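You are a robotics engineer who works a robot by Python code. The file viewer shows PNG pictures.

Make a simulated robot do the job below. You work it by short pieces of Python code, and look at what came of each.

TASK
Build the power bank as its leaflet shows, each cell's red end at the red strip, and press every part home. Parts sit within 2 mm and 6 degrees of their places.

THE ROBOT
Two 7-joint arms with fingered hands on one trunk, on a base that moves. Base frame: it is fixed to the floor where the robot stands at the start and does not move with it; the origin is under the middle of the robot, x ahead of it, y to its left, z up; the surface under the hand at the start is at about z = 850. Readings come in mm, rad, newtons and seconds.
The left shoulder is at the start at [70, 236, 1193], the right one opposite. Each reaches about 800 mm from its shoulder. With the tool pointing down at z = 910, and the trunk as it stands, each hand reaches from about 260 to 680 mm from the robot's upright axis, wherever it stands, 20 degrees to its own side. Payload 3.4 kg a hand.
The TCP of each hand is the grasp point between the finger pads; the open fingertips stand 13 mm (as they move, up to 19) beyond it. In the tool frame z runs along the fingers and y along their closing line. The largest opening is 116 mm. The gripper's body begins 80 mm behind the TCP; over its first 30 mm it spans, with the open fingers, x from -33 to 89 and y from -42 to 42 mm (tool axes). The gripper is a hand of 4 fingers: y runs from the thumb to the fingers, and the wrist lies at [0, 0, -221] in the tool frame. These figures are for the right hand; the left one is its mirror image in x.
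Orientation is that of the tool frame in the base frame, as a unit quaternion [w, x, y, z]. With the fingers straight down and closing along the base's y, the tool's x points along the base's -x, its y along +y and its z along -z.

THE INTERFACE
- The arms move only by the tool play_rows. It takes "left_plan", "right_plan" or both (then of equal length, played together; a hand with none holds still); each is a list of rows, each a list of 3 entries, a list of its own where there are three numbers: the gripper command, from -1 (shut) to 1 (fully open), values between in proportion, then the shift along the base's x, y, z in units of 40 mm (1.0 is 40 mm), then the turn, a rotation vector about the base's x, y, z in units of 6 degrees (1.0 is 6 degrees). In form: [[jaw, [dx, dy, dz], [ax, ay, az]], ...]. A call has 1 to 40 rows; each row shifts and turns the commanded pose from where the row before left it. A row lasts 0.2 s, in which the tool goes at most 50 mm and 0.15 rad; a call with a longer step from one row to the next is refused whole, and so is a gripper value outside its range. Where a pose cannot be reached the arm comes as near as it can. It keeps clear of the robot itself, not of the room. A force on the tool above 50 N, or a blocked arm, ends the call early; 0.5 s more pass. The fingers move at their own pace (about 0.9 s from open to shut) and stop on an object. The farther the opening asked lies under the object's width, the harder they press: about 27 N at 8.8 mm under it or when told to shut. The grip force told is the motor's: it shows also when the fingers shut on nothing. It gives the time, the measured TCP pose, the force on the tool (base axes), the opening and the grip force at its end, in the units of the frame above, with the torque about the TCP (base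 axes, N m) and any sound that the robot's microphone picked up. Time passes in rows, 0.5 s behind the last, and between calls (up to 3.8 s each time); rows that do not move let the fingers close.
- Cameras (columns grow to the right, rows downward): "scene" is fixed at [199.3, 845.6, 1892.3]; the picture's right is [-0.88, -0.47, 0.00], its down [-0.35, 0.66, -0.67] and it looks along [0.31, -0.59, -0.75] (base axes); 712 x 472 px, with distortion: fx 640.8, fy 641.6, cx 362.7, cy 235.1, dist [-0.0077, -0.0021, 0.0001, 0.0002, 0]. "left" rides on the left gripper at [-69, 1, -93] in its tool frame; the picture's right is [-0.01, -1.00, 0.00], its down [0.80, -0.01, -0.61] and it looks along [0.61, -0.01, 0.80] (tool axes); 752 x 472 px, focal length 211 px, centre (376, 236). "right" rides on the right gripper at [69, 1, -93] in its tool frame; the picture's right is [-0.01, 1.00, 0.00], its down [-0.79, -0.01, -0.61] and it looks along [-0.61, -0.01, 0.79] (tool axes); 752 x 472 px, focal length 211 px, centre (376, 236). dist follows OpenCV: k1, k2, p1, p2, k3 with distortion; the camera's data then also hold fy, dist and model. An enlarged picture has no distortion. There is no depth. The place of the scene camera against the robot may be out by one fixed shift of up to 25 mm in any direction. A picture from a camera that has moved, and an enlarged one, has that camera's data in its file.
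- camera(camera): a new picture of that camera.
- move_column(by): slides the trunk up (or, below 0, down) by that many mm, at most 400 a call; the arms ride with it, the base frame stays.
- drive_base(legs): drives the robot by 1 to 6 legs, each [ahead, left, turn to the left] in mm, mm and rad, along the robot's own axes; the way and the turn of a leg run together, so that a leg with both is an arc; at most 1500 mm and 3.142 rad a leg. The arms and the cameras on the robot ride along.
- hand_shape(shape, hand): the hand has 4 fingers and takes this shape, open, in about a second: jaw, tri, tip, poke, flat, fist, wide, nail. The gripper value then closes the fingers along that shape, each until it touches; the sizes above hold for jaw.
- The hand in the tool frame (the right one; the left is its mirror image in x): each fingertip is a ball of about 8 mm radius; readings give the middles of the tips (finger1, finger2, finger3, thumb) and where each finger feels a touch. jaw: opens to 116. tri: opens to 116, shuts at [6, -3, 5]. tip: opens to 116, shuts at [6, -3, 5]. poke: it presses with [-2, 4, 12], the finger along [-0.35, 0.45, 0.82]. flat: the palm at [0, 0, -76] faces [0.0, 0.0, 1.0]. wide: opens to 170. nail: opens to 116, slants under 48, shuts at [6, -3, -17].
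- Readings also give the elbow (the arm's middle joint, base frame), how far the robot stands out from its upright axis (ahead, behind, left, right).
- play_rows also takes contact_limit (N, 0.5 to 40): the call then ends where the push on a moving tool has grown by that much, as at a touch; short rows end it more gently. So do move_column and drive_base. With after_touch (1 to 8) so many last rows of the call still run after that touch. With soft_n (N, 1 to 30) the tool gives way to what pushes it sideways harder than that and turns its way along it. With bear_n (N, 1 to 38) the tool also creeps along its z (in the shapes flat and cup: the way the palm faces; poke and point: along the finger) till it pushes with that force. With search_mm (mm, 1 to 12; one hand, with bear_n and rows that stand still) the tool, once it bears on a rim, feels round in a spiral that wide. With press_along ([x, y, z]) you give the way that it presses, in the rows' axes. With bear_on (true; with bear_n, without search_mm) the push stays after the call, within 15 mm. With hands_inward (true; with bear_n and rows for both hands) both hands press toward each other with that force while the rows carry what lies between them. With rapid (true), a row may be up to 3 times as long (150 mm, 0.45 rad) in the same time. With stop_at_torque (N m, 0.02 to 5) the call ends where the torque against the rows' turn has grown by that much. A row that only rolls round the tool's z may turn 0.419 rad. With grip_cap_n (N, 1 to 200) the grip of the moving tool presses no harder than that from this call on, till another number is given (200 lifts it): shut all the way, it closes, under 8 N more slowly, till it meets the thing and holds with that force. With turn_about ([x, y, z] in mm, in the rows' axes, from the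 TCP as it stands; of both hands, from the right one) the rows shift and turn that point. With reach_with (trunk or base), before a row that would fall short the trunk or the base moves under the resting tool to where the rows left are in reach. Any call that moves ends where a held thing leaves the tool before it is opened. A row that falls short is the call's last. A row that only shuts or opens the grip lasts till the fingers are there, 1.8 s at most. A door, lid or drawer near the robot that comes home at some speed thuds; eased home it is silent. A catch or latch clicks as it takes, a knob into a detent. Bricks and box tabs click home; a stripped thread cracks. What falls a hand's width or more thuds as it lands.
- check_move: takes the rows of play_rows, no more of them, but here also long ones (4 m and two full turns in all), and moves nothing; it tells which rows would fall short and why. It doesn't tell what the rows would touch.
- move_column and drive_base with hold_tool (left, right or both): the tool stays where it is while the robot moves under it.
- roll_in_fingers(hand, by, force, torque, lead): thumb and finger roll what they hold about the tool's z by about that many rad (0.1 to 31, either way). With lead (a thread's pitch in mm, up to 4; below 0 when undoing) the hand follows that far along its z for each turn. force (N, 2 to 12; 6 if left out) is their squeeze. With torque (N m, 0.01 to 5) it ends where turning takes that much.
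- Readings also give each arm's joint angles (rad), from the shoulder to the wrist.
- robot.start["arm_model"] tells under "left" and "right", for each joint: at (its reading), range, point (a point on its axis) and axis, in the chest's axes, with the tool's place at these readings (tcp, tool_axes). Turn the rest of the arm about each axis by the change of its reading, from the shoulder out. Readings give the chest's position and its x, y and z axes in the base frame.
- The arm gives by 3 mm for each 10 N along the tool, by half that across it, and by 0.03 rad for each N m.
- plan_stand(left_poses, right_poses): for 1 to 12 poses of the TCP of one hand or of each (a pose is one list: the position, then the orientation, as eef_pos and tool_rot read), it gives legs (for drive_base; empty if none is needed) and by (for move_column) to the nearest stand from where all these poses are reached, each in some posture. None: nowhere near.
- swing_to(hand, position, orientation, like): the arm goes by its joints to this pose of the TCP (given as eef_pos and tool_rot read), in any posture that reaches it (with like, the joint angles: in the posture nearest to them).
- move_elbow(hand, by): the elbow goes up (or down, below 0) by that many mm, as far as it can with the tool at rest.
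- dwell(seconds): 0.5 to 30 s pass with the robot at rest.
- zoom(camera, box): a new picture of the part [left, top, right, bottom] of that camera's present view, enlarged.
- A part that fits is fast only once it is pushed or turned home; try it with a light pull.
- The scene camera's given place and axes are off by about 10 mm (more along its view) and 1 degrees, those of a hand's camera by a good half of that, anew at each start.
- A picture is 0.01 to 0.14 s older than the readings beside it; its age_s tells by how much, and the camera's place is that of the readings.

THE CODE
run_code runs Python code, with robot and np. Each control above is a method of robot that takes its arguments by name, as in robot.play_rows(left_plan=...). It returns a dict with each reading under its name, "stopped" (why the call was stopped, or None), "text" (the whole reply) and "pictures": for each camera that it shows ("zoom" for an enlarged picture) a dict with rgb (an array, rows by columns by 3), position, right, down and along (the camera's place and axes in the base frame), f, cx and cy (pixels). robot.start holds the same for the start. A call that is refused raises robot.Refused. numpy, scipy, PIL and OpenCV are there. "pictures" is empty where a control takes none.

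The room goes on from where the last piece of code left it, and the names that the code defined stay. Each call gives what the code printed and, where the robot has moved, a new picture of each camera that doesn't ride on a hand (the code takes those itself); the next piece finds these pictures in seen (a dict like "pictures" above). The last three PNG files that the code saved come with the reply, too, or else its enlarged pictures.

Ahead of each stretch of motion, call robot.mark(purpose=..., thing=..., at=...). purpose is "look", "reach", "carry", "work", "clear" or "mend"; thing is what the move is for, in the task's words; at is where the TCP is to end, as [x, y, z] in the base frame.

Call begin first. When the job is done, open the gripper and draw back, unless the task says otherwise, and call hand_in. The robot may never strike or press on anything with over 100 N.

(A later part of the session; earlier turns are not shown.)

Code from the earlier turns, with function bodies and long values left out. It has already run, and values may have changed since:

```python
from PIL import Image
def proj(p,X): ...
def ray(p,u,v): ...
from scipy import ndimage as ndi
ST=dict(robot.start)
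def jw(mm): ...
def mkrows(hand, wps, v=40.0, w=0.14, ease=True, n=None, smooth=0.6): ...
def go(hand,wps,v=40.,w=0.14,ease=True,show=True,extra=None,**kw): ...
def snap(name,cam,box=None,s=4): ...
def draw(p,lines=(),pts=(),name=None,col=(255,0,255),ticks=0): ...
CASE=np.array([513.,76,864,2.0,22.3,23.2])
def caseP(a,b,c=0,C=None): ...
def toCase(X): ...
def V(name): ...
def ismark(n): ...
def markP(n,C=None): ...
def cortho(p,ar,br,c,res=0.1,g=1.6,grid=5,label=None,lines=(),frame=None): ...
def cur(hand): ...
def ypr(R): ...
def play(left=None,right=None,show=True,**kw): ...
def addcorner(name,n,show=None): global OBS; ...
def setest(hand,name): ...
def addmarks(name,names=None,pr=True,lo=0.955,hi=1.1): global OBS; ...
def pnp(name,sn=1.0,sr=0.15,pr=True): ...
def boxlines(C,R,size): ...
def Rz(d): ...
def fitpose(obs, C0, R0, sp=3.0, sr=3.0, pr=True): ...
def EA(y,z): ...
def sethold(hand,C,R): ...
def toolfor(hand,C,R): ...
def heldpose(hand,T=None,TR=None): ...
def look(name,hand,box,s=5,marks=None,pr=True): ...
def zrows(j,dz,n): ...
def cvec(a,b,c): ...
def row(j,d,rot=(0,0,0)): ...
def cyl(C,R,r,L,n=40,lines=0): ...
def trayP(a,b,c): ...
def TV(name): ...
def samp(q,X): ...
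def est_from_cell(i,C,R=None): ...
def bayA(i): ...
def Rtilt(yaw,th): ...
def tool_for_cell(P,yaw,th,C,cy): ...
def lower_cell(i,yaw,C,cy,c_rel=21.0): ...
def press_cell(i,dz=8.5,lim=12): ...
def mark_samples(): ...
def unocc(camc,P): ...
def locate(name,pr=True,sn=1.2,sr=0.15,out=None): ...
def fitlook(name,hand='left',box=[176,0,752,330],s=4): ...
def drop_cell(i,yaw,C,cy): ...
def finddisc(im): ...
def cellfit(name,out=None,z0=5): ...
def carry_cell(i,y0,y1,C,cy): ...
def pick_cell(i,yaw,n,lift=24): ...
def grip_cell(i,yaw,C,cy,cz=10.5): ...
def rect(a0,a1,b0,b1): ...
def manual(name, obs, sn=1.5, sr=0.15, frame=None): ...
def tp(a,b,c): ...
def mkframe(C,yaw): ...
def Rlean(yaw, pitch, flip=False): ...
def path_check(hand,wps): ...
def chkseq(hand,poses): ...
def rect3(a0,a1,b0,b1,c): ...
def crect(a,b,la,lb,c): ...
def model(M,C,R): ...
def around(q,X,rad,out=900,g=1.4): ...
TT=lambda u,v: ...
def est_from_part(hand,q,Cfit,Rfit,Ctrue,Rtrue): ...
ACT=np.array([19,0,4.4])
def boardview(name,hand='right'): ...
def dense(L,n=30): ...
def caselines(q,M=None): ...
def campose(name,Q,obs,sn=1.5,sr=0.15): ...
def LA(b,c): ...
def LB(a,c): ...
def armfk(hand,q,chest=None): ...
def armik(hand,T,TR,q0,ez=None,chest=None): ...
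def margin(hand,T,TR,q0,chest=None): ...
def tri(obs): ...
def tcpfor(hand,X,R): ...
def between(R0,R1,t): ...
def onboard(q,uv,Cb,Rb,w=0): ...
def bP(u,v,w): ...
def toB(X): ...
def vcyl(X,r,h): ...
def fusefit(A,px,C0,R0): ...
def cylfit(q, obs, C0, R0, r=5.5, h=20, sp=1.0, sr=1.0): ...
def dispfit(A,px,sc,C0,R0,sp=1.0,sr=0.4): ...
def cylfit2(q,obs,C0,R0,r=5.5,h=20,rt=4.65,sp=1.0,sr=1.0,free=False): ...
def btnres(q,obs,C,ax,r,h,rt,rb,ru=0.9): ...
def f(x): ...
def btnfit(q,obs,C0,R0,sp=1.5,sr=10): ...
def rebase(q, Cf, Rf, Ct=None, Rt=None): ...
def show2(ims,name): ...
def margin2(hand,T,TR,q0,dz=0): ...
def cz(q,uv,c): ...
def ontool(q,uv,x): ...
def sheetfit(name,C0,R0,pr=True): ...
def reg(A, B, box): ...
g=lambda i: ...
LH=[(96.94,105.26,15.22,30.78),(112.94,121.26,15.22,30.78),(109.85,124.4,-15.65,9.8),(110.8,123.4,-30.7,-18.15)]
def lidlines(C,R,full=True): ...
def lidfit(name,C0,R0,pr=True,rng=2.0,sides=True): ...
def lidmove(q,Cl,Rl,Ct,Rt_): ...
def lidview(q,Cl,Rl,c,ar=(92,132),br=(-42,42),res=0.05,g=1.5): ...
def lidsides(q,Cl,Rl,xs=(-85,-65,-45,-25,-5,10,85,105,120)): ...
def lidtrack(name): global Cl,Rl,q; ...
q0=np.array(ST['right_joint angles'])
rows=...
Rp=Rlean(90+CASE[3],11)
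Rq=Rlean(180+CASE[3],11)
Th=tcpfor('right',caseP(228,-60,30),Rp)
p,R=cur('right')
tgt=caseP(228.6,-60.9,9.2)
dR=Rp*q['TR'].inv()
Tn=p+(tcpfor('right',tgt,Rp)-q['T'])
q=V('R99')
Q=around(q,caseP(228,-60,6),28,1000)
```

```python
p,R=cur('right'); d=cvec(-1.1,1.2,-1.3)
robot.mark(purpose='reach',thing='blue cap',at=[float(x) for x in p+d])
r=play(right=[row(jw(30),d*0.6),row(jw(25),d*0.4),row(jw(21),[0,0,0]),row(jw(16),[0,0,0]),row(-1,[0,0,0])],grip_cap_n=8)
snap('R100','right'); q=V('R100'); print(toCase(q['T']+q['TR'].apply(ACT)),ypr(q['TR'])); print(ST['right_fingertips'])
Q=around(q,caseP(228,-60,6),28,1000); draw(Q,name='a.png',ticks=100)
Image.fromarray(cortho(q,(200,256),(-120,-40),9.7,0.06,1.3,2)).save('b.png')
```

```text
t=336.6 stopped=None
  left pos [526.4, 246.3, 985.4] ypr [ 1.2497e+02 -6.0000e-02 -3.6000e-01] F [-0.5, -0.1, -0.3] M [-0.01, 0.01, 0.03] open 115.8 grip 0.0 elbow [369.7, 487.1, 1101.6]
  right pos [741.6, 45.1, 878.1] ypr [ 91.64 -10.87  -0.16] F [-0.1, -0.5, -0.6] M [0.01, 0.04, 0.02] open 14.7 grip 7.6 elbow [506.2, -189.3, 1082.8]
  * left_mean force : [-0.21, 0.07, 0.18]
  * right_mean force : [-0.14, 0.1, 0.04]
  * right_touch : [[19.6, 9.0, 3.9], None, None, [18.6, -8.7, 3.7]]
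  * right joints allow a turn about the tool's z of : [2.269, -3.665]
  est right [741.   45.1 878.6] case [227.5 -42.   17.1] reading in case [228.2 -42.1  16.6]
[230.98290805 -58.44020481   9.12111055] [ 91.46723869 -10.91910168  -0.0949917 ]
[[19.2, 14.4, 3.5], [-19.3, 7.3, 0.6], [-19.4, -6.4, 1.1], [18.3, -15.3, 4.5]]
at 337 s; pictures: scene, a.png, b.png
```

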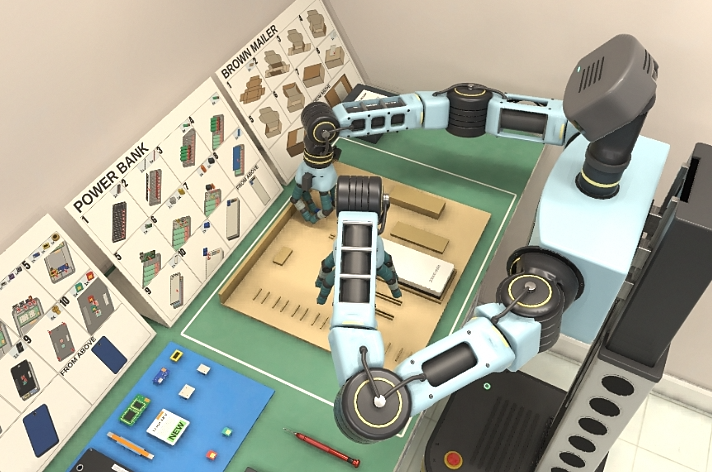

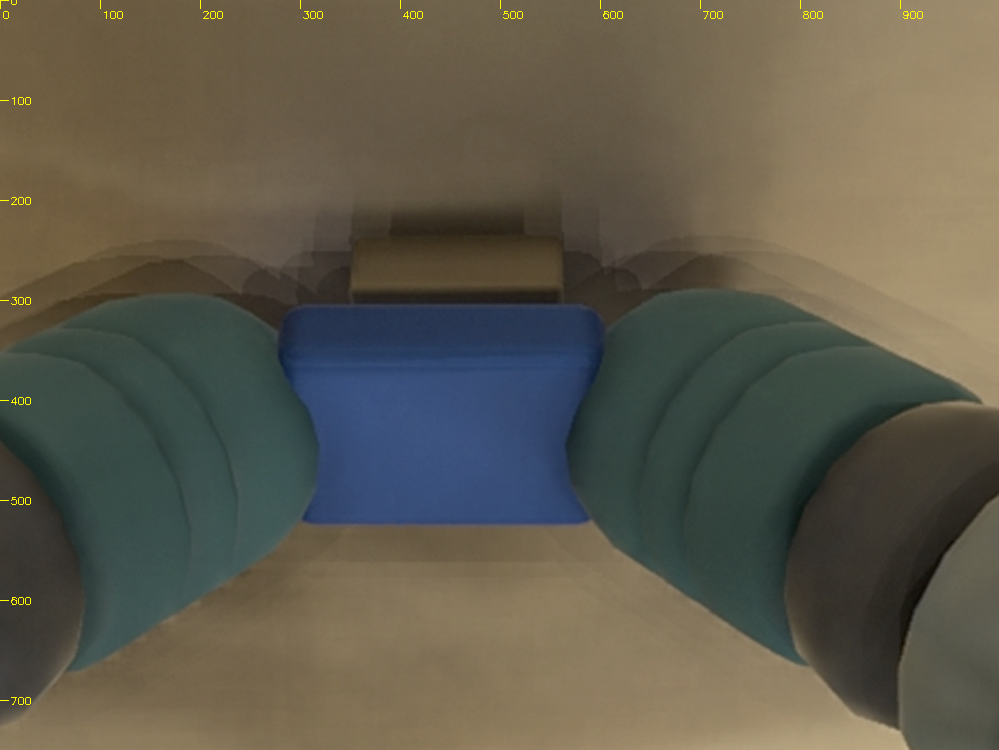

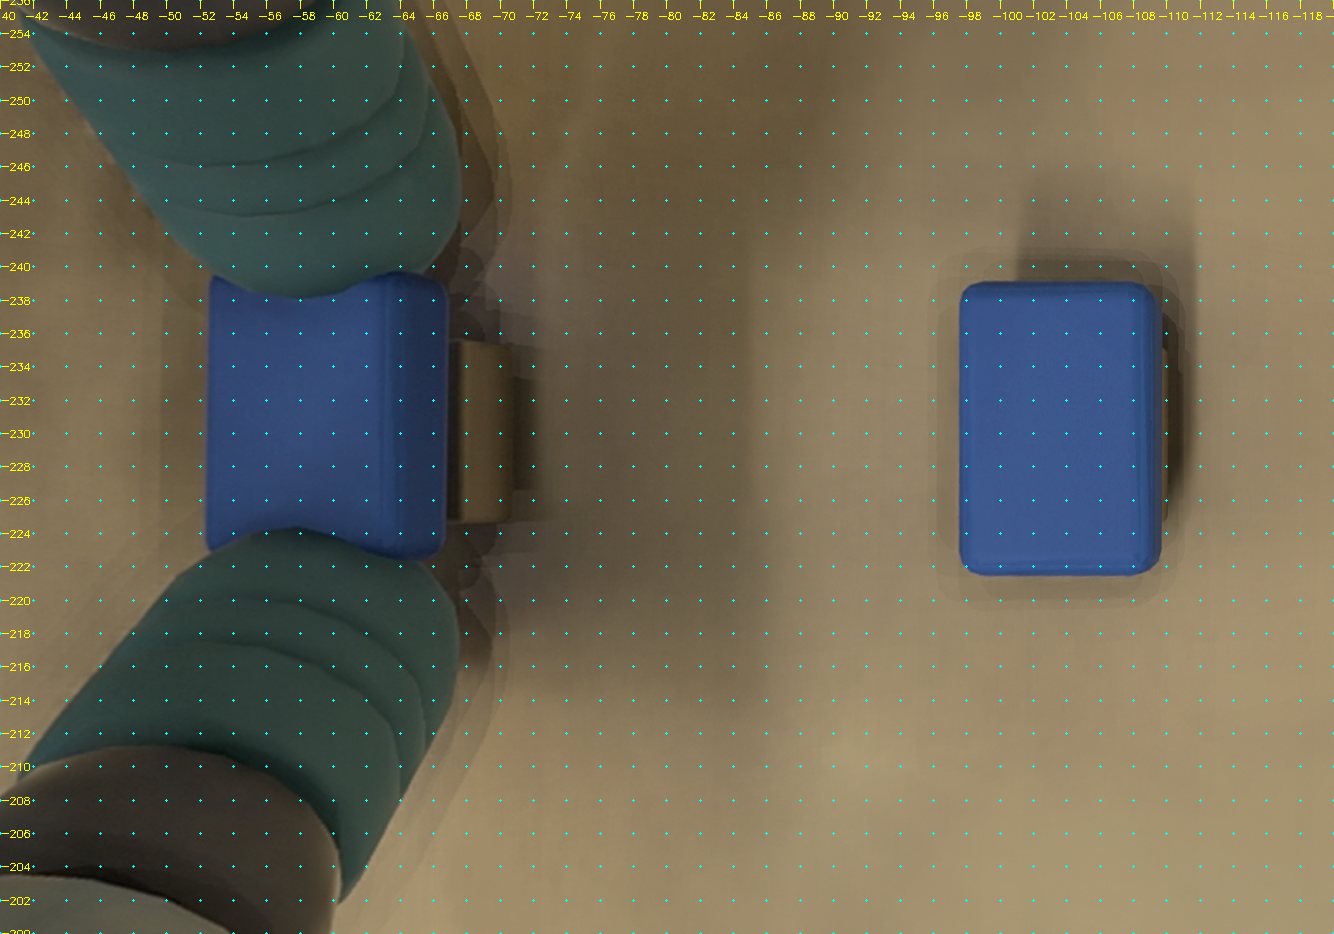

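```python
p,R=cur('right')
robot.mark(purpose='carry',thing='blue cap',at=[float(x) for x in p+np.array([0,0,18])])
r=play(right=[row(-1,[0,0,z]) for z in (2.5,4.5,5.5,5.5)])
snap('R101','right'); q=V('R101'); A=q['T']+q['TR'].apply(ACT); print(toCase(A),ypr(q['TR'])); print(ST['right_fingertips'])
Q=around(q,A+np.array([0,0,-3]),16,1200,1.7); draw(Q,name='a.png',ticks=100)
```

```text
t=337.8 stopped=None
  left pos [526.4, 246.3, 985.4] ypr [ 1.2497e+02 -6.0000e-02 -3.6000e-01] F [-1.2, -0.3, -0.3] M [0.01, 0.01, -0.01] open 115.8 grip 0.1 elbow [369.7, 487.1, 1101.6]
  right pos [741.5, 44.7, 895.3] ypr [ 91.64 -10.87  -0.16] F [-0.3, -0.7, 1.1] M [0.0, 0.01, 0.01] open 14.6 grip 8.0 elbow [507.6, -195.1, 1091.4]
  * right_touch : [[18.6, 8.7, 3.8], None, None, [18.9, -8.6, 4.2]]
  * right joints allow a turn about the tool's z of : [2.269, -3.665]
  est right [741.   45.1 896.6] case [227.5 -42.   35.1] reading in case [228.1 -42.5  33.8]
[229.5076214  -60.44147895  27.08303785] [ 91.58387312 -10.88639445  -0.11172517]
[[19.2, 14.4, 3.5], [-19.3, 7.3, 0.6], [-19.4, -6.4, 1.1], [18.3, -15.3, 4.5]]
at 338 s; pictures: scene, a.png
```

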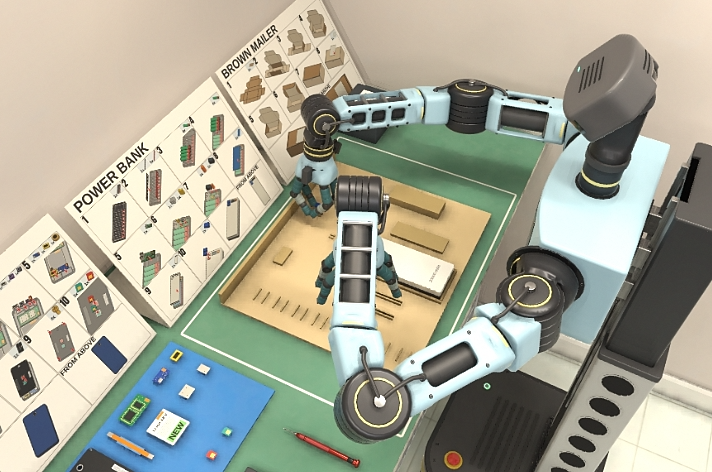

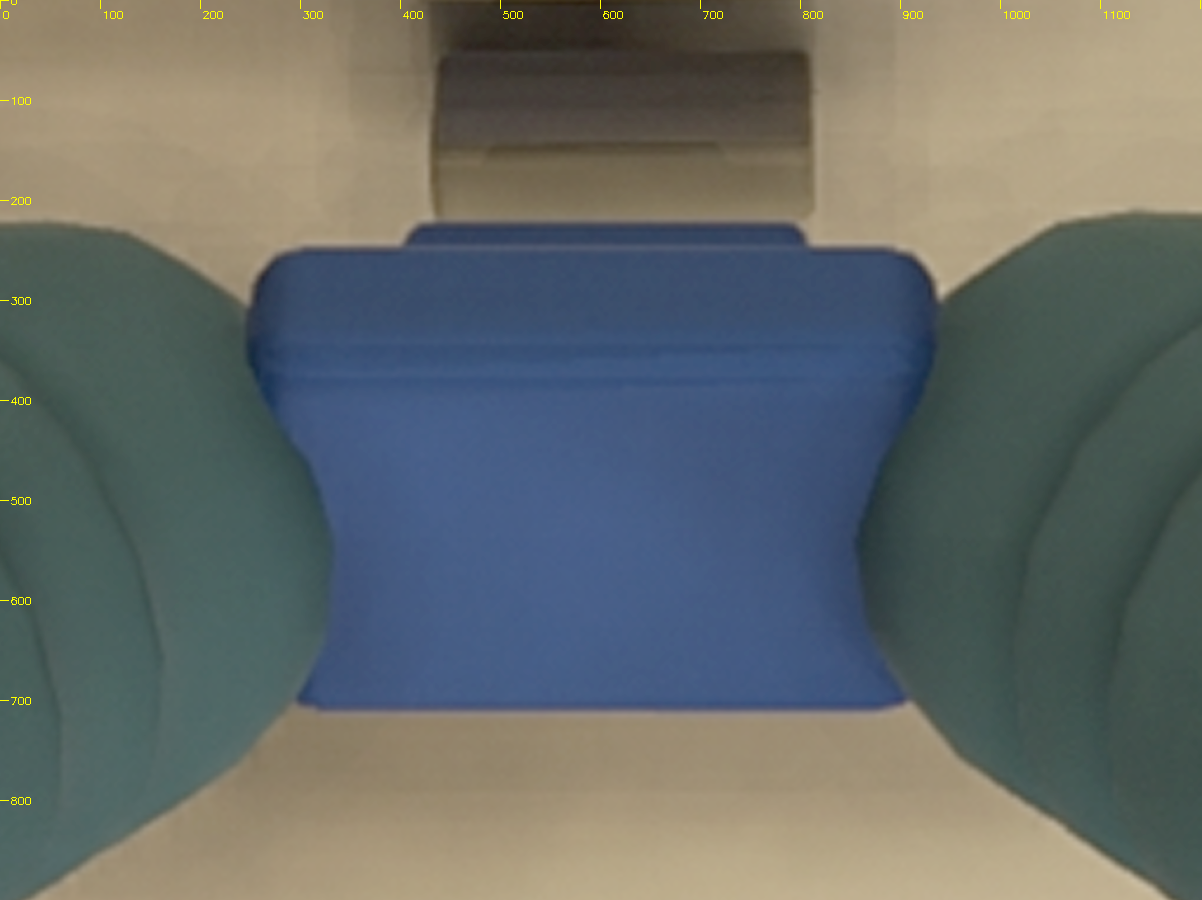

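```python
def capmodel(C,R,hh=5,T=4.4,H=12.5,Lp=11.4):
    def rc(x,y,z): return C+R.apply([(-x,-y,z),(x,-y,z),(x,y,z),(-x,y,z),(-x,-y,z)])
    return [(rc(5.7,8.7,0),(255,0,255)),(rc(5.7,8.7,-hh),(0,255,0)),(rc(T/2,Lp/2,-H),(255,255,0))]
Rc=Rz(CASE[3]-90-0.4)   # cap x toward the camera
Cc=A+np.array([0,0,1.5])
cam=Rc.inv().apply(Q['position']-Cc); print(cam)
for nm,uv in (('far top',(600,710)),('top near in',(600,383)),('near side top',(600,345)),('head bottom',(600,247)),('plug bottom',(600,223))):
    d=Rc.inv().apply(ray(Q,*uv)); print(nm,[(x,round(cam[2]+(x-cam[0])/d[0]*d[2],2)) for x in (-5.7,2.2,4.7,5.7)])
draw(Q,capmodel(Cc,Rc),name='a.png',ticks=100)
v=V('R53'); Q5=around(v,caseP(228.5,-104.8,4),14,900,1.7); draw(Q5,capmodel(caseP(228.5,-105,9.7),Rz(CASE[3]+90)),name='b.png',ticks=100)
Image.fromarray(cortho(q,(218,240),(-72,-48),2,0.04,1.5,1)).save('c.png')
```

```text
[62.18987631 -3.56193895 84.95012301]
far top [(-5.7, np.float64(-0.63)), (2.2, np.float64(9.33)), (4.7, np.float64(12.48)), (5.7, np.float64(13.74))]
top near in [(-5.7, np.float64(-16.03)), (2.2, np.float64(-4.28)), (4.7, np.float64(-0.56)), (5.7, np.float64(0.93))]
near side top [(-5.7, np.float64(-18.01)), (2.2, np.float64(-6.03)), (4.7, np.float64(-2.24)), (5.7, np.float64(-0.72))]
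head bottom [(-5.7, np.float64(-23.33)), (2.2, np.float64(-10.73)), (4.7, np.float64(-6.75)), (5.7, np.float64(-5.15))]
plug bottom [(-5.7, np.float64(-24.69)), (2.2, np.float64(-11.93)), (4.7, np.float64(-7.89)), (5.7, np.float64(-6.28))]
at 338 s; pictures: a.png, b.png, c.png
```

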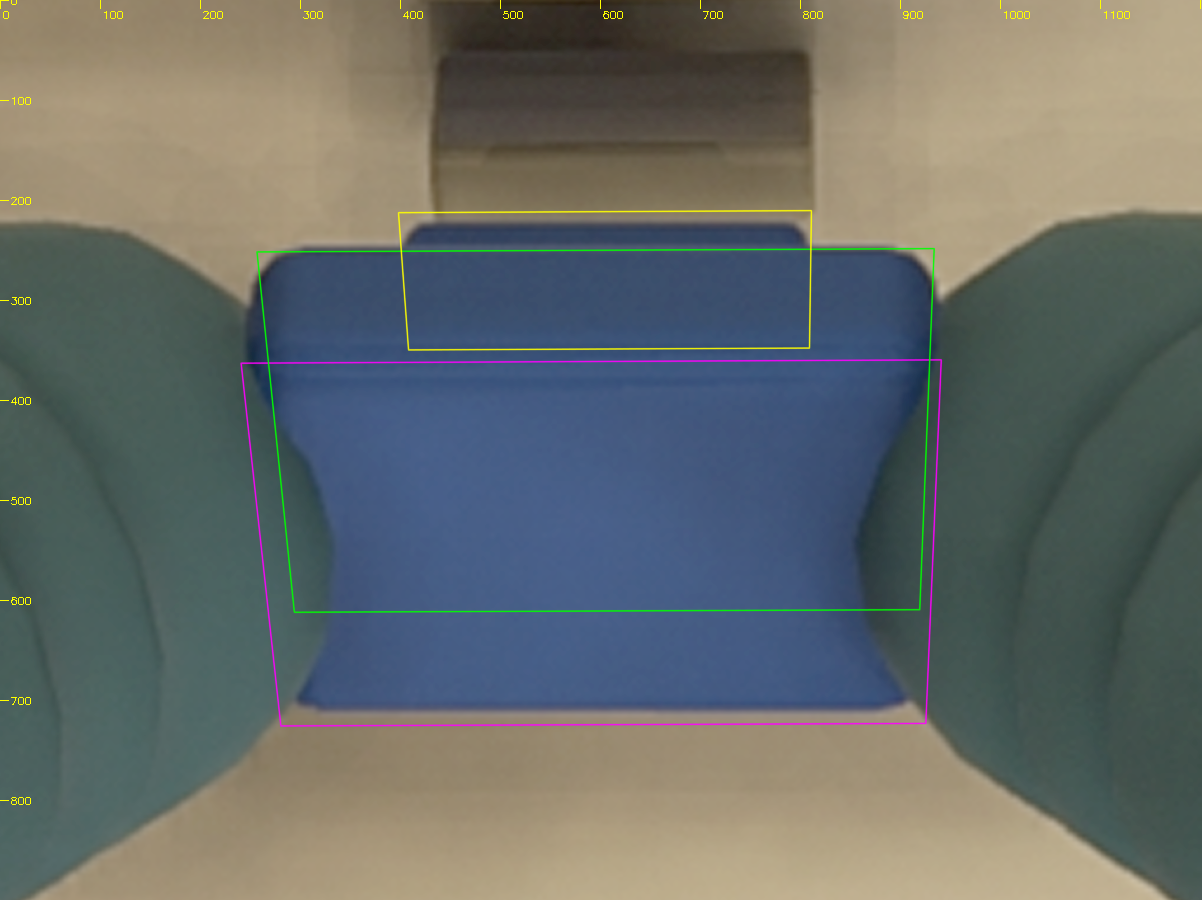

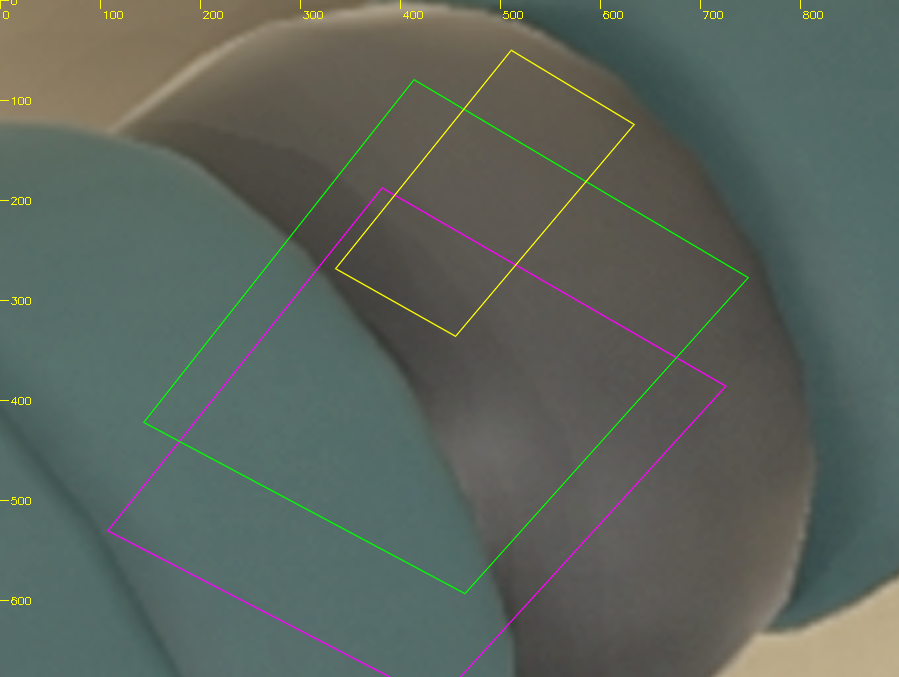

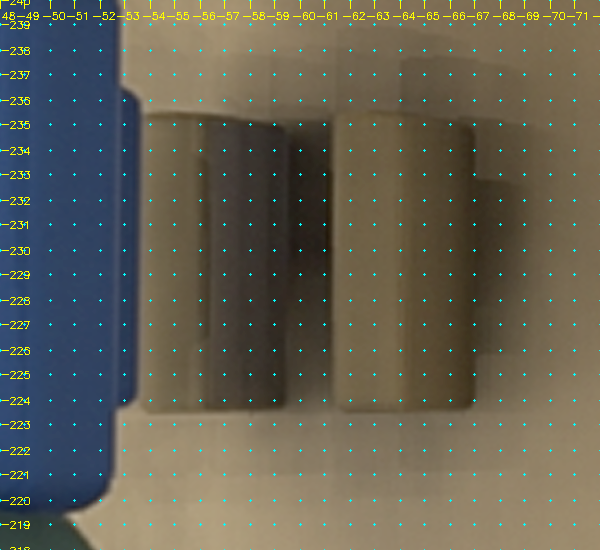

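```python
Rc=Rz(CASE[3]-90-0.15)
CAPT=(q['TR'].inv().apply(Cc-q['T']), q['TR'].inv()*Rc); print(CAPT[0])
def capat(q): return q['T']+q['TR'].apply(CAPT[0]), q['TR']*CAPT[1]
Ct=caseP(101.3+0.8,23+1.0,42); Rt_=Rz(CASE[3]+0.9)
Tn,Rn=lidmove(q,Cc,Rc,Ct,Rt_)
p,R=cur('right')
robot.mark(purpose='carry',thing='blue cap',at=[float(x) for x in Tn])
def mid(t,h):
    Rm=between(R,Rn,t); a0=p+R.apply(ACT); a1=Tn+Rn.apply(ACT); X=a0*(1-t)+a1*t; X[2]=h
    return (tcpfor('right',X,Rm),Rm,-1)
hz=CASE[2]+52
r=go('right',[mid(0.2,hz-6),mid(0.5,hz),mid(0.88,hz-2),(Tn,Rn,-1)],v=22,w=0.13)
snap('R102','right'); snap('L102','left'); q=V('R102'); Cc,Rc=capat(q); print(toCase(Cc),ypr(q['TR']))
Q=around(q,Cc+np.array([0,0,-8]),24,1400,1.5); draw(Q,capmodel(Cc,Rc),name='a.png',ticks=100)
Q2=around(V('L102'),Cc+np.array([0,0,-8]),32,1200,1.5); draw(Q2,capmodel(Cc,Rc),name='b.png',ticks=100)
```

```text
[ 1.87167066e+01 -2.87231743e-03  2.92699742e+00]
t=341.0 stopped=None
  left pos [526.5, 246.2, 985.4] ypr [ 1.2497e+02 -6.0000e-02 -3.6000e-01] F [-0.4, -0.3, 0.8] M [-0.03, 0.02, 0.01] open 115.8 grip 0.1 elbow [373.8, 488.9, 1102.5]
  right pos [595.5, 106.3, 910.3] ypr [-177.33  -11.36   -0.27] F [0.3, 0.1, -0.4] M [-0.01, 0.0, -0.02] open 13.9 grip 8.4 elbow [504.6, -164.5, 1091.4]
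  * right_touch : [[18.6, 8.9, 4.3], None, None, [19.8, -9.6, 5.0]]
  * right joints allow a turn about the tool's z of : [3.316, -2.618]
  est right [593.5 106.6 910. ] case [82.2 24.4 48.5] reading in case [84.2 24.  48.8]
[101.91312156  25.75616048  42.95362742] [-177.32461131  -11.45031244   -0.30666326]
at 341 s; pictures: scene, a.png, b.png
```

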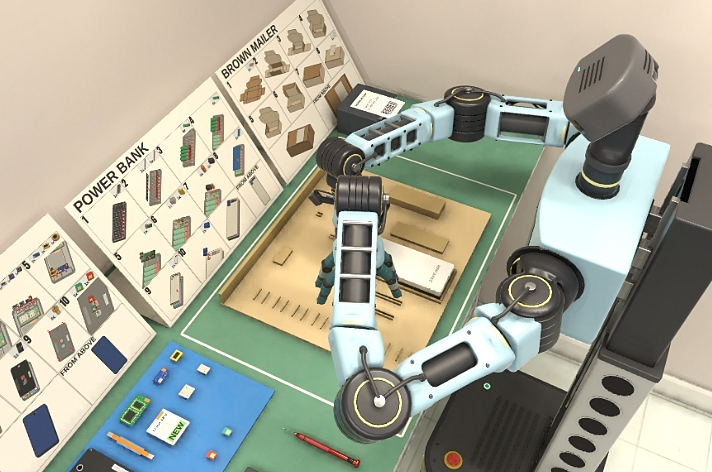

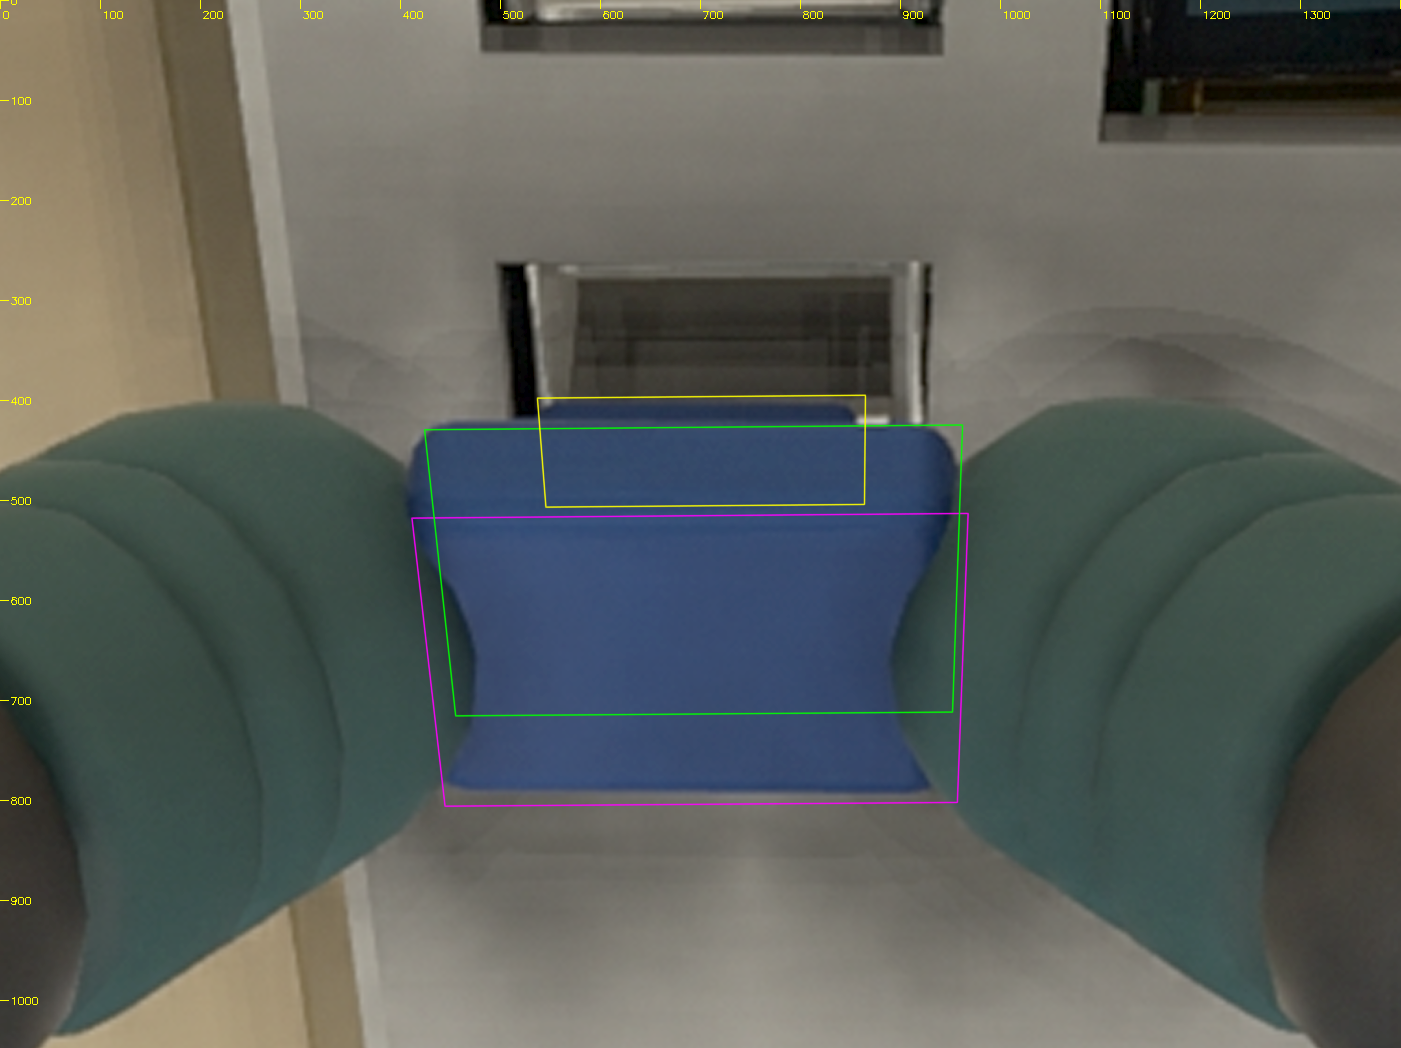

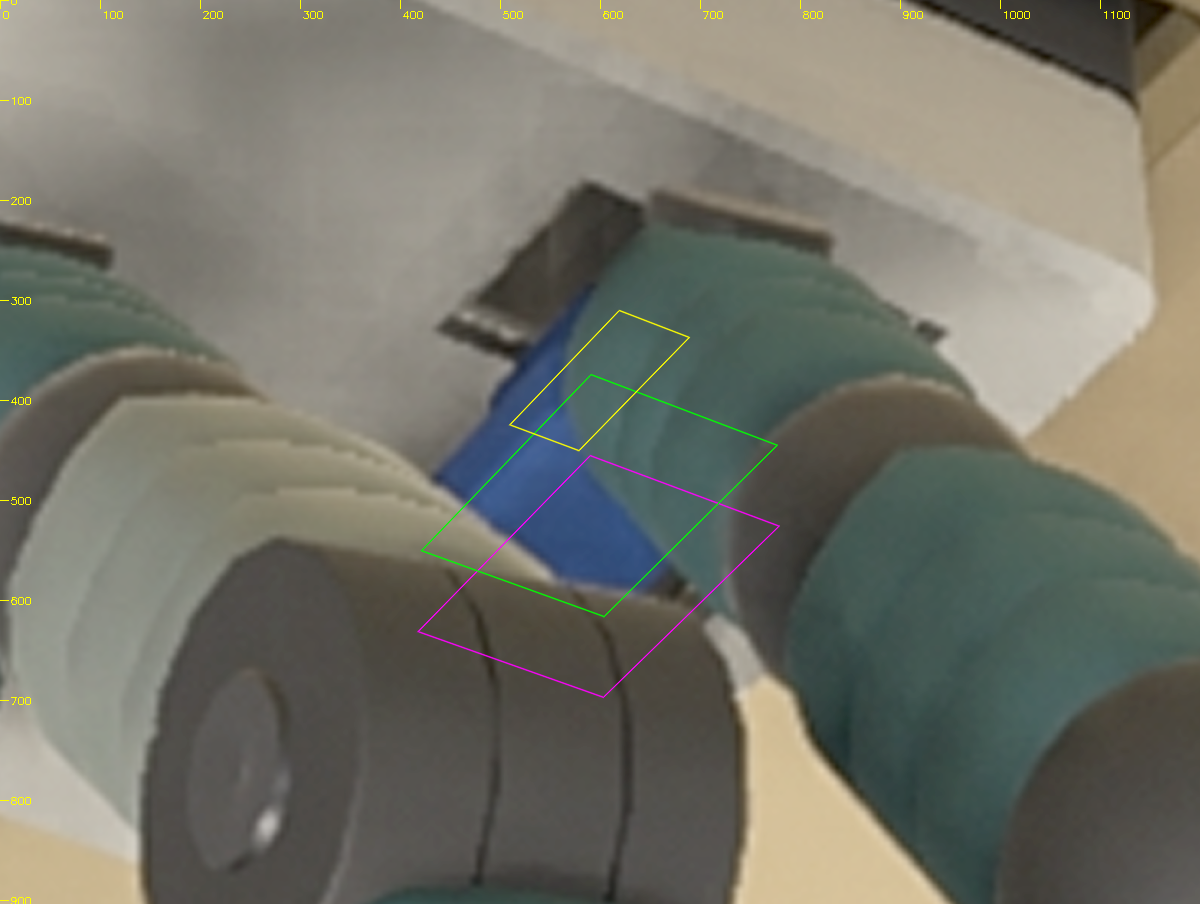

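```python
Q=around(q,caseP(112,5,24),48,1500,1.5)
C0=caseP(0.5,1.2,24.5); R0=Rz(CASE[3])
draw(Q,lidlines(C0,R0),name='a.png',ticks=100)
```

```text
at 341 s; pictures: a.png
```

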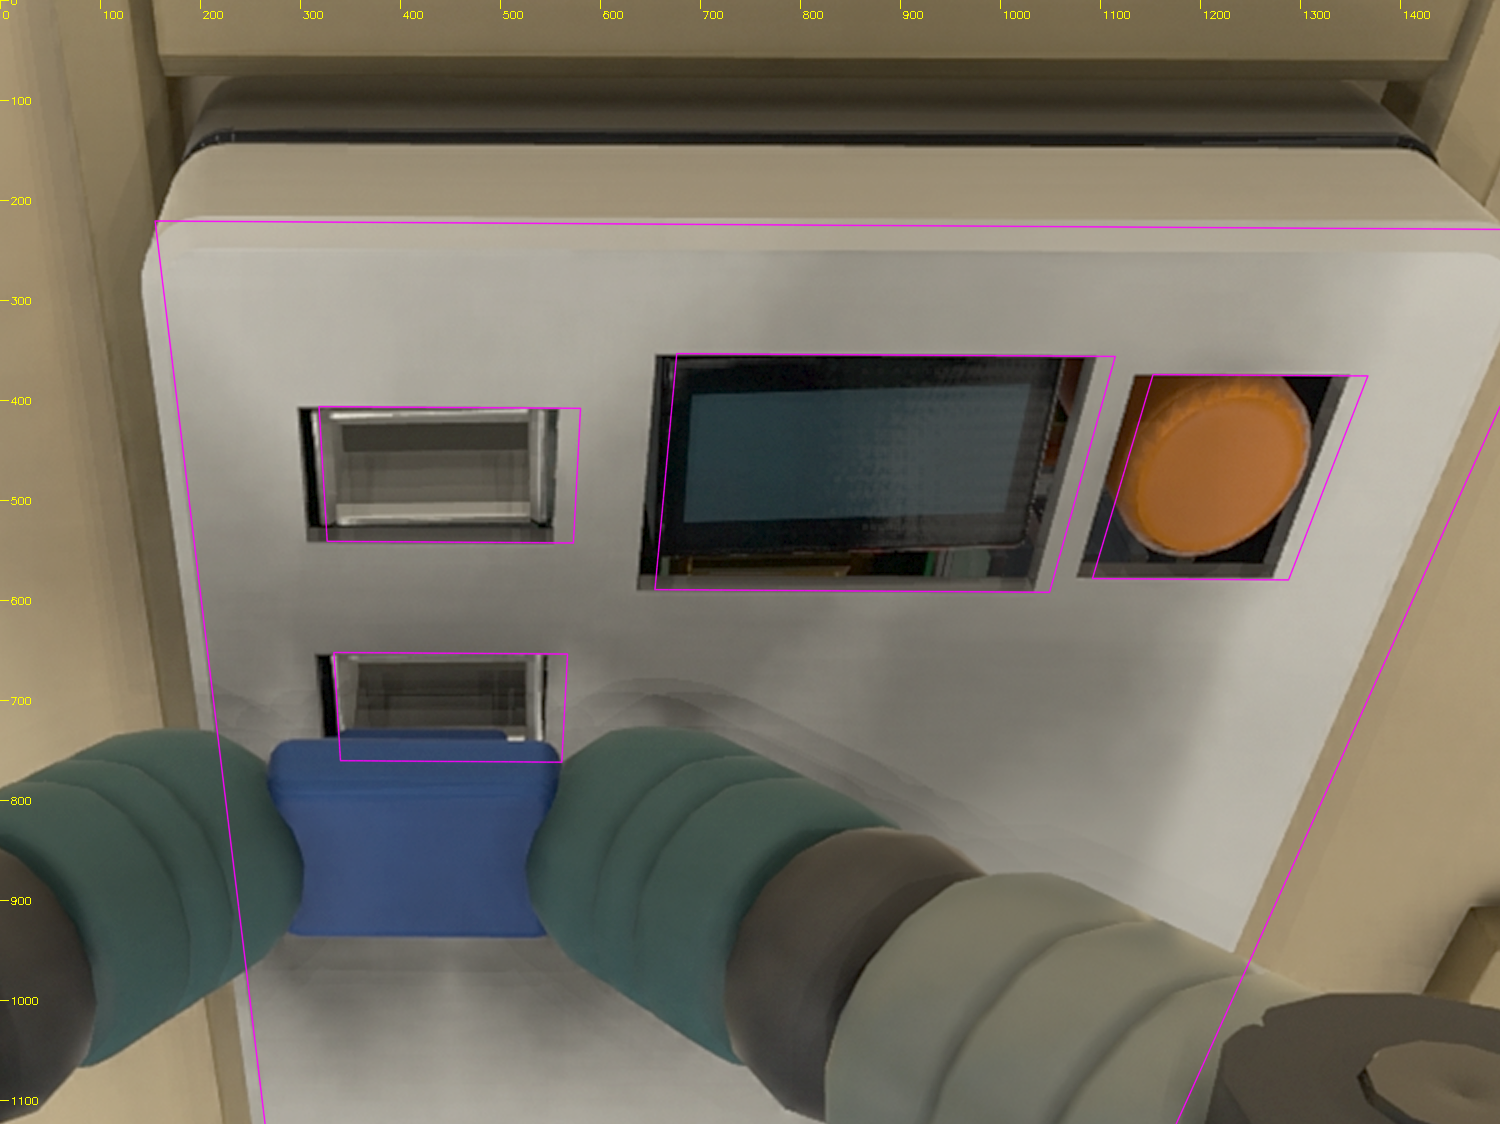

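```python
def holefit(name,C0,R0,hide=(),rng=1.0,sr=0.15):
    q=V(name); im=ndi.gaussian_filter(q['rgb'].astype(float),(1,1,0)); obs=[]
    def edge(P0,P1,nrm,ts):
        for t in ts:
            M=np.array(P0)*(1-t)+np.array(P1)*t; s=np.linspace(-rng,rng,81)
            uv=proj(q,C0+R0.apply(M+np.outer(s,nrm)))
            v=np.stack([ndi.map_coordinates(im[...,c],[uv[:,1]-0.5,uv[:,0]-0.5],order=1) for c in range(3)],1)
            if np.abs(v[0]-v[0].mean()).max()>0.16*v[0].mean(): continue   # must start on the white lid
            g=np.linalg.norm(np.gradient(v,axis=0),axis=1); g=ndi.gaussian_filter1d(g,1.5)
            pk=[k for k in range(2,79) if g[k]>=g[k-1] and g[k]>=g[k+1] and g[k]>0.35*g.max()]
            if not pk or g.max()<0.5: continue
            obs.append((q,(P0,P1),uv[pk[0]]))
    ts=[.15,.4,.6,.85]
    for i,(x0,x1,y0,y1) in enumerate(LH):
        if i in hide: continue
        edge((x0,y0,0),(x1,y0,0),(0,1,0),ts); edge((x0,y1,0),(x1,y1,0),(0,-1,0),ts)
        edge((x0,y0,0),(x0,y1,0),(1,0,0),ts); edge((x1,y0,0),(x1,y1,0),(-1,0,0),ts)
    O=np.array([109.,0,0]); obs=[(a,(np.array(b[0])-O,np.array(b[1])-O),c) for a,b,c in obs]
    C,R=fitpose(obs,C0+R0.apply(O),R0,sp=5,sr=sr,pr=True)
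    return C-R.apply(O),R
Cl,Rl=holefit('R102',caseP(0.5,2.4,24.5),Rz(CASE[3]),hide=(0,))
def lidframe(Cl,Rl): return lambda A,B,c: (Cl+Rl.apply(np.stack([A,B,0*A+c],-1).reshape(-1,3))).reshape(np.shape(A)+(3,))
print('cap in lid frame',np.round(Rl.inv().apply(Cc-Cl),2),np.round((Rl.inv()*Rc).as_euler('ZYX',degrees=True),2))
show2([cortho(q,(94,124),(12,34),c,0.03,1.6,1,frame=lidframe(Cl,Rl)) for c in (-0.7,-1.5)],'a.png')
```

```text
pos(case) [109.66   2.42  24.9 ] ypr(case) [ 0.08 -0.01  0.04] sd [0.08 0.05 0.16 0.14 0.15 0.09]
 res [-0.16 -0.04 -0.08 -0.08  0.02  0.05  0.05  0.03 -0.03 -0.03 -0.04  0.01
 -0.29  0.1   0.09  0.07  0.04  0.09  0.05  0.03  0.04  0.02 -0.01 -0.03
  0.   -0.03 -0.05  0.01 -0.03 -0.04 -0.01 -0.02 -0.03 -0.05 -0.05 -0.02
  0.03  0.03  0.04  0.02  0.08  0.07  0.07  0.05 -0.03  0.    0.01 -0.01]
cap in lid frame [101.28  23.36  18.04] [0.83 0.57 0.16]
at 341 s; pictures: a.png
```

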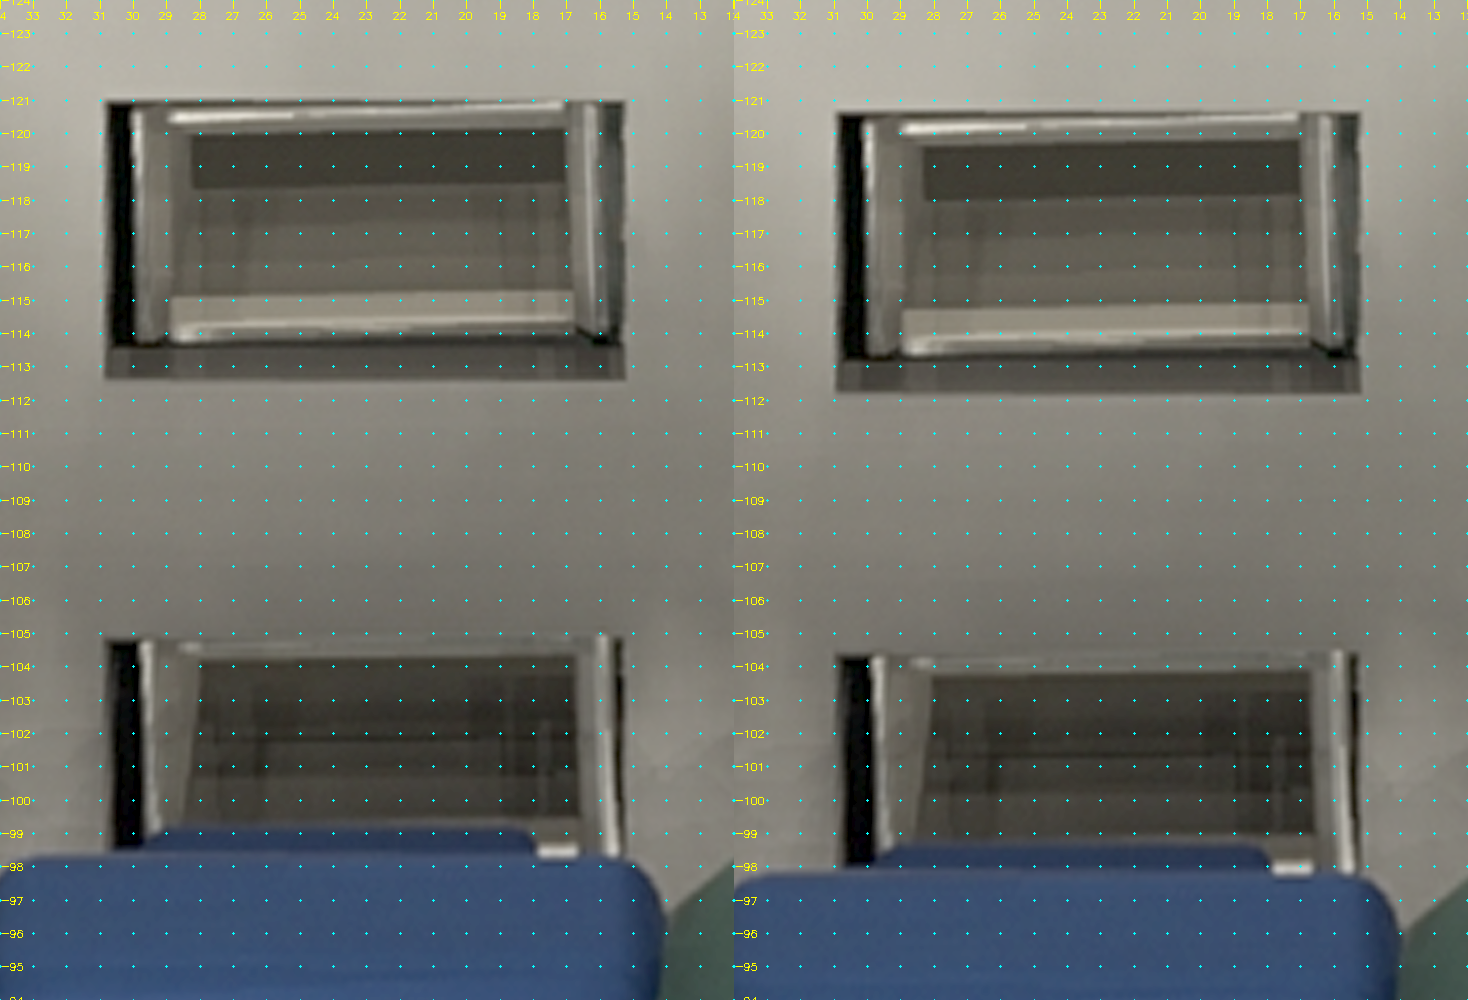

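```python
def capfit(name,C0,R0,pr=True):
    # silhouettes of the rounded head and the plug, from the blue mask
    q=V(name); im=ndi.gaussian_filter(q['rgb'].astype(float),(0.8,0.8,0)); bl=(im[...,2]-im[...,0]*0.3-im[...,1]*0.7)/(im.sum(2)+1); obs=[]
    def edge(P0,P1,nrm,ts,rng=0.9,off=0):
        for t in ts:
            M=np.array(P0)*(1-t)+np.array(P1)*t; s=np.linspace(-rng,rng,81)+off
            uv=proj(q,C0+R0.apply(M+np.outer(s,nrm))); v=ndi.map_coordinates(bl,[uv[:,1]-0.5,uv[:,0]-0.5],order=1)
            hi,lo=v[:8].mean(),v[-8:].mean()
            if hi-lo<0.08: continue
            k=np.argmax(v<(hi+lo)/2); obs.append((q,(P0,P1),uv[k]))
    edge((-5.45,-6,-0.2),(-5.45,6,-0.2),(-1,0,0),[0,.25,.5,.75,1])
    edge((5.55,-7,-5.3),(5.55,7,-5.3),(1,0,0),[0,.05,.95,1])
    edge((2.1,-4.5,-12.1),(2.1,4.5,-12.1),(1,0,0),[0,.25,.5,.75,1])
    for sg in (1,-1):
        edge((4.6,sg*8.68,-1.2),(4.6,sg*8.68,-3.5),(0,sg,0),[0.3,.6,.9])
    return fitpose(obs,C0,R0,sp=0.5,sr=2,pr=pr)
print('R101'); _=capfit('R101',*capat(V('R101'))); print(np.round(toCase(capat(V('R101'))[0]),2))
Cc,Rc=capfit('R102',Cc,Rc); 
def capreport():
    P=Rl.inv().apply(Cc+Rc.apply([0,0,-12.4])-Cl); print('plug bottom in lid frame',np.round(P,2),'top',np.round(Rl.inv().apply(Cc-Cl),2),'ypr',np.round((Rl.inv()*Rc).as_euler('ZYX',degrees=True),2)); return P
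P=capreport()
```

```text
R101
pos(case) [229.57 -60.5   28.61] ypr(case) [-9.073e+01  2.400e-01 -1.000e-02] sd [0.07 0.22 0.31 0.68 1.61 1.14]
 res [ 0.07  0.05  0.06  0.06  0.05 -0.06 -0.06 -0.06 -0.07 -0.03 -0.03 -0.01
 -0.01 -0.01 -0.02 -0.11 -0.11  0.04  0.09  0.11]
[229.51 -60.44  28.58]
pos(case) [102.03  26.22  43.02] ypr(case) [ 0.21  0.16 -0.06] sd [0.22 0.07 0.3  1.59 0.68 1.16]
 res [ 0.    0.04  0.03  0.02 -0.   -0.02 -0.03 -0.02 -0.03 -0.03 -0.02  0.01
  0.02  0.01  0.03 -0.09 -0.09 -0.03  0.03  0.1 ]
plug bottom in lid frame [101.36  23.8    5.71] top [101.4   23.82  18.11] ypr [ 0.13  0.17 -0.09]
at 341 s; pictures: none, as the robot has not moved
```

```python
def captrack(name,hide=(0,)):
    global q,Cc,Rc,Cl,Rl,CAPT
    CAPT=(q['TR'].inv().apply(Cc-q['T']), q['TR'].inv()*Rc)
    q=V(name); Cc,Rc=capfit(name,*capat(q),pr=False)
    best=None
    Cl,Rl=holefit(name,Cl,Rz(CASE[3]),hide=hide,rng=2.2); Cl,Rl=holefit(name,Cl,Rz(CASE[3]),hide=hide,rng=0.7)
    return capreport()
p,R=cur('right'); d=cvec(-0.25,-1.1,-4.2)
robot.mark(purpose='carry',thing='blue cap',at=[float(x) for x in p+d])
r=play(right=[row(-1,d*f) for f in (0.4,0.4,0.2)],contact_limit=2.5)
snap('R103','right'); P=captrack('R103')
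Q=around(q,Cc+np.array([0,0,-10]),20,1400,1.5); draw(Q,capmodel(Cc,Rc,5.5,4.4,12.4)+[(L,(0,255,255)) for L in lidlines(Cl,Rl)],name='a.png',ticks=100)
```

```text
t=342.0 stopped=None
  left pos [526.4, 246.3, 985.4] ypr [ 1.2497e+02 -6.0000e-02 -3.6000e-01] F [-0.2, 0.0, 1.1] M [0.02, 0.03, 0.02] open 115.8 grip 0.0 elbow [373.8, 488.9, 1102.5]
  right pos [595.0, 104.9, 905.3] ypr [-177.33  -11.36   -0.27] F [0.0, -0.1, 0.7] M [0.0, -0.03, -0.05] open 13.9 grip 7.8 elbow [505.4, -166.8, 1091.1]
  * right_touch : [[19.0, 9.1, 3.7], None, None, [19.4, -8.9, 3.0]]
  * right joints allow a turn about the tool's z of : [3.316, -2.618]
  est right [593.3 105.5 905.8] case [82.  23.3 44.3] reading in case [83.7 22.6 43.8]
pos(case) [109.     1.06  25.44] ypr(case) [ 0.03 -0.03  0.01] sd [0.08 0.05 0.16 0.13 0.15 0.09]
 res [-0.07 -0.07 -0.01 -0.07  0.02  0.02  0.02  0.02 -0.01 -0.01 -0.   -0.
 -0.3   0.1   0.05  0.06  0.13  0.13  0.13  0.08  0.06  0.01  0.01  0.06
 -0.01 -0.01 -0.05  0.   -0.03 -0.03 -0.03 -0.02  0.04  0.04  0.05  0.05
 -2.26 -2.26  0.07  0.07  0.08  0.03  0.01  0.01 -0.03 -0.03]
pos(case) [109.09   1.06  25.61] ypr(case) [ 0.01 -0.    0.01] sd [0.08 0.05 0.15 0.13 0.15 0.09]
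 res [-0.08 -0.03 -0.08 -0.06  0.06  0.01  0.03  0.05 -0.07  0.01 -0.01 -0.02
  0.    0.08  0.07  0.04  0.03  0.06  0.01  0.04  0.01 -0.02 -0.   -0.04
 -0.01 -0.04 -0.07  0.01 -0.01 -0.03 -0.04 -0.05 -0.02 -0.07 -0.02 -0.03
  0.05  0.02  0.02  0.04  0.07  0.06  0.04  0.03 -0.01  0.   -0.01 -0.03]
plug bottom in lid frame [101.85  22.75   1.23] top [101.95  22.75  13.63] ypr [-0.13  0.48  0.01]
at 342 s; pictures: scene, a.png
```

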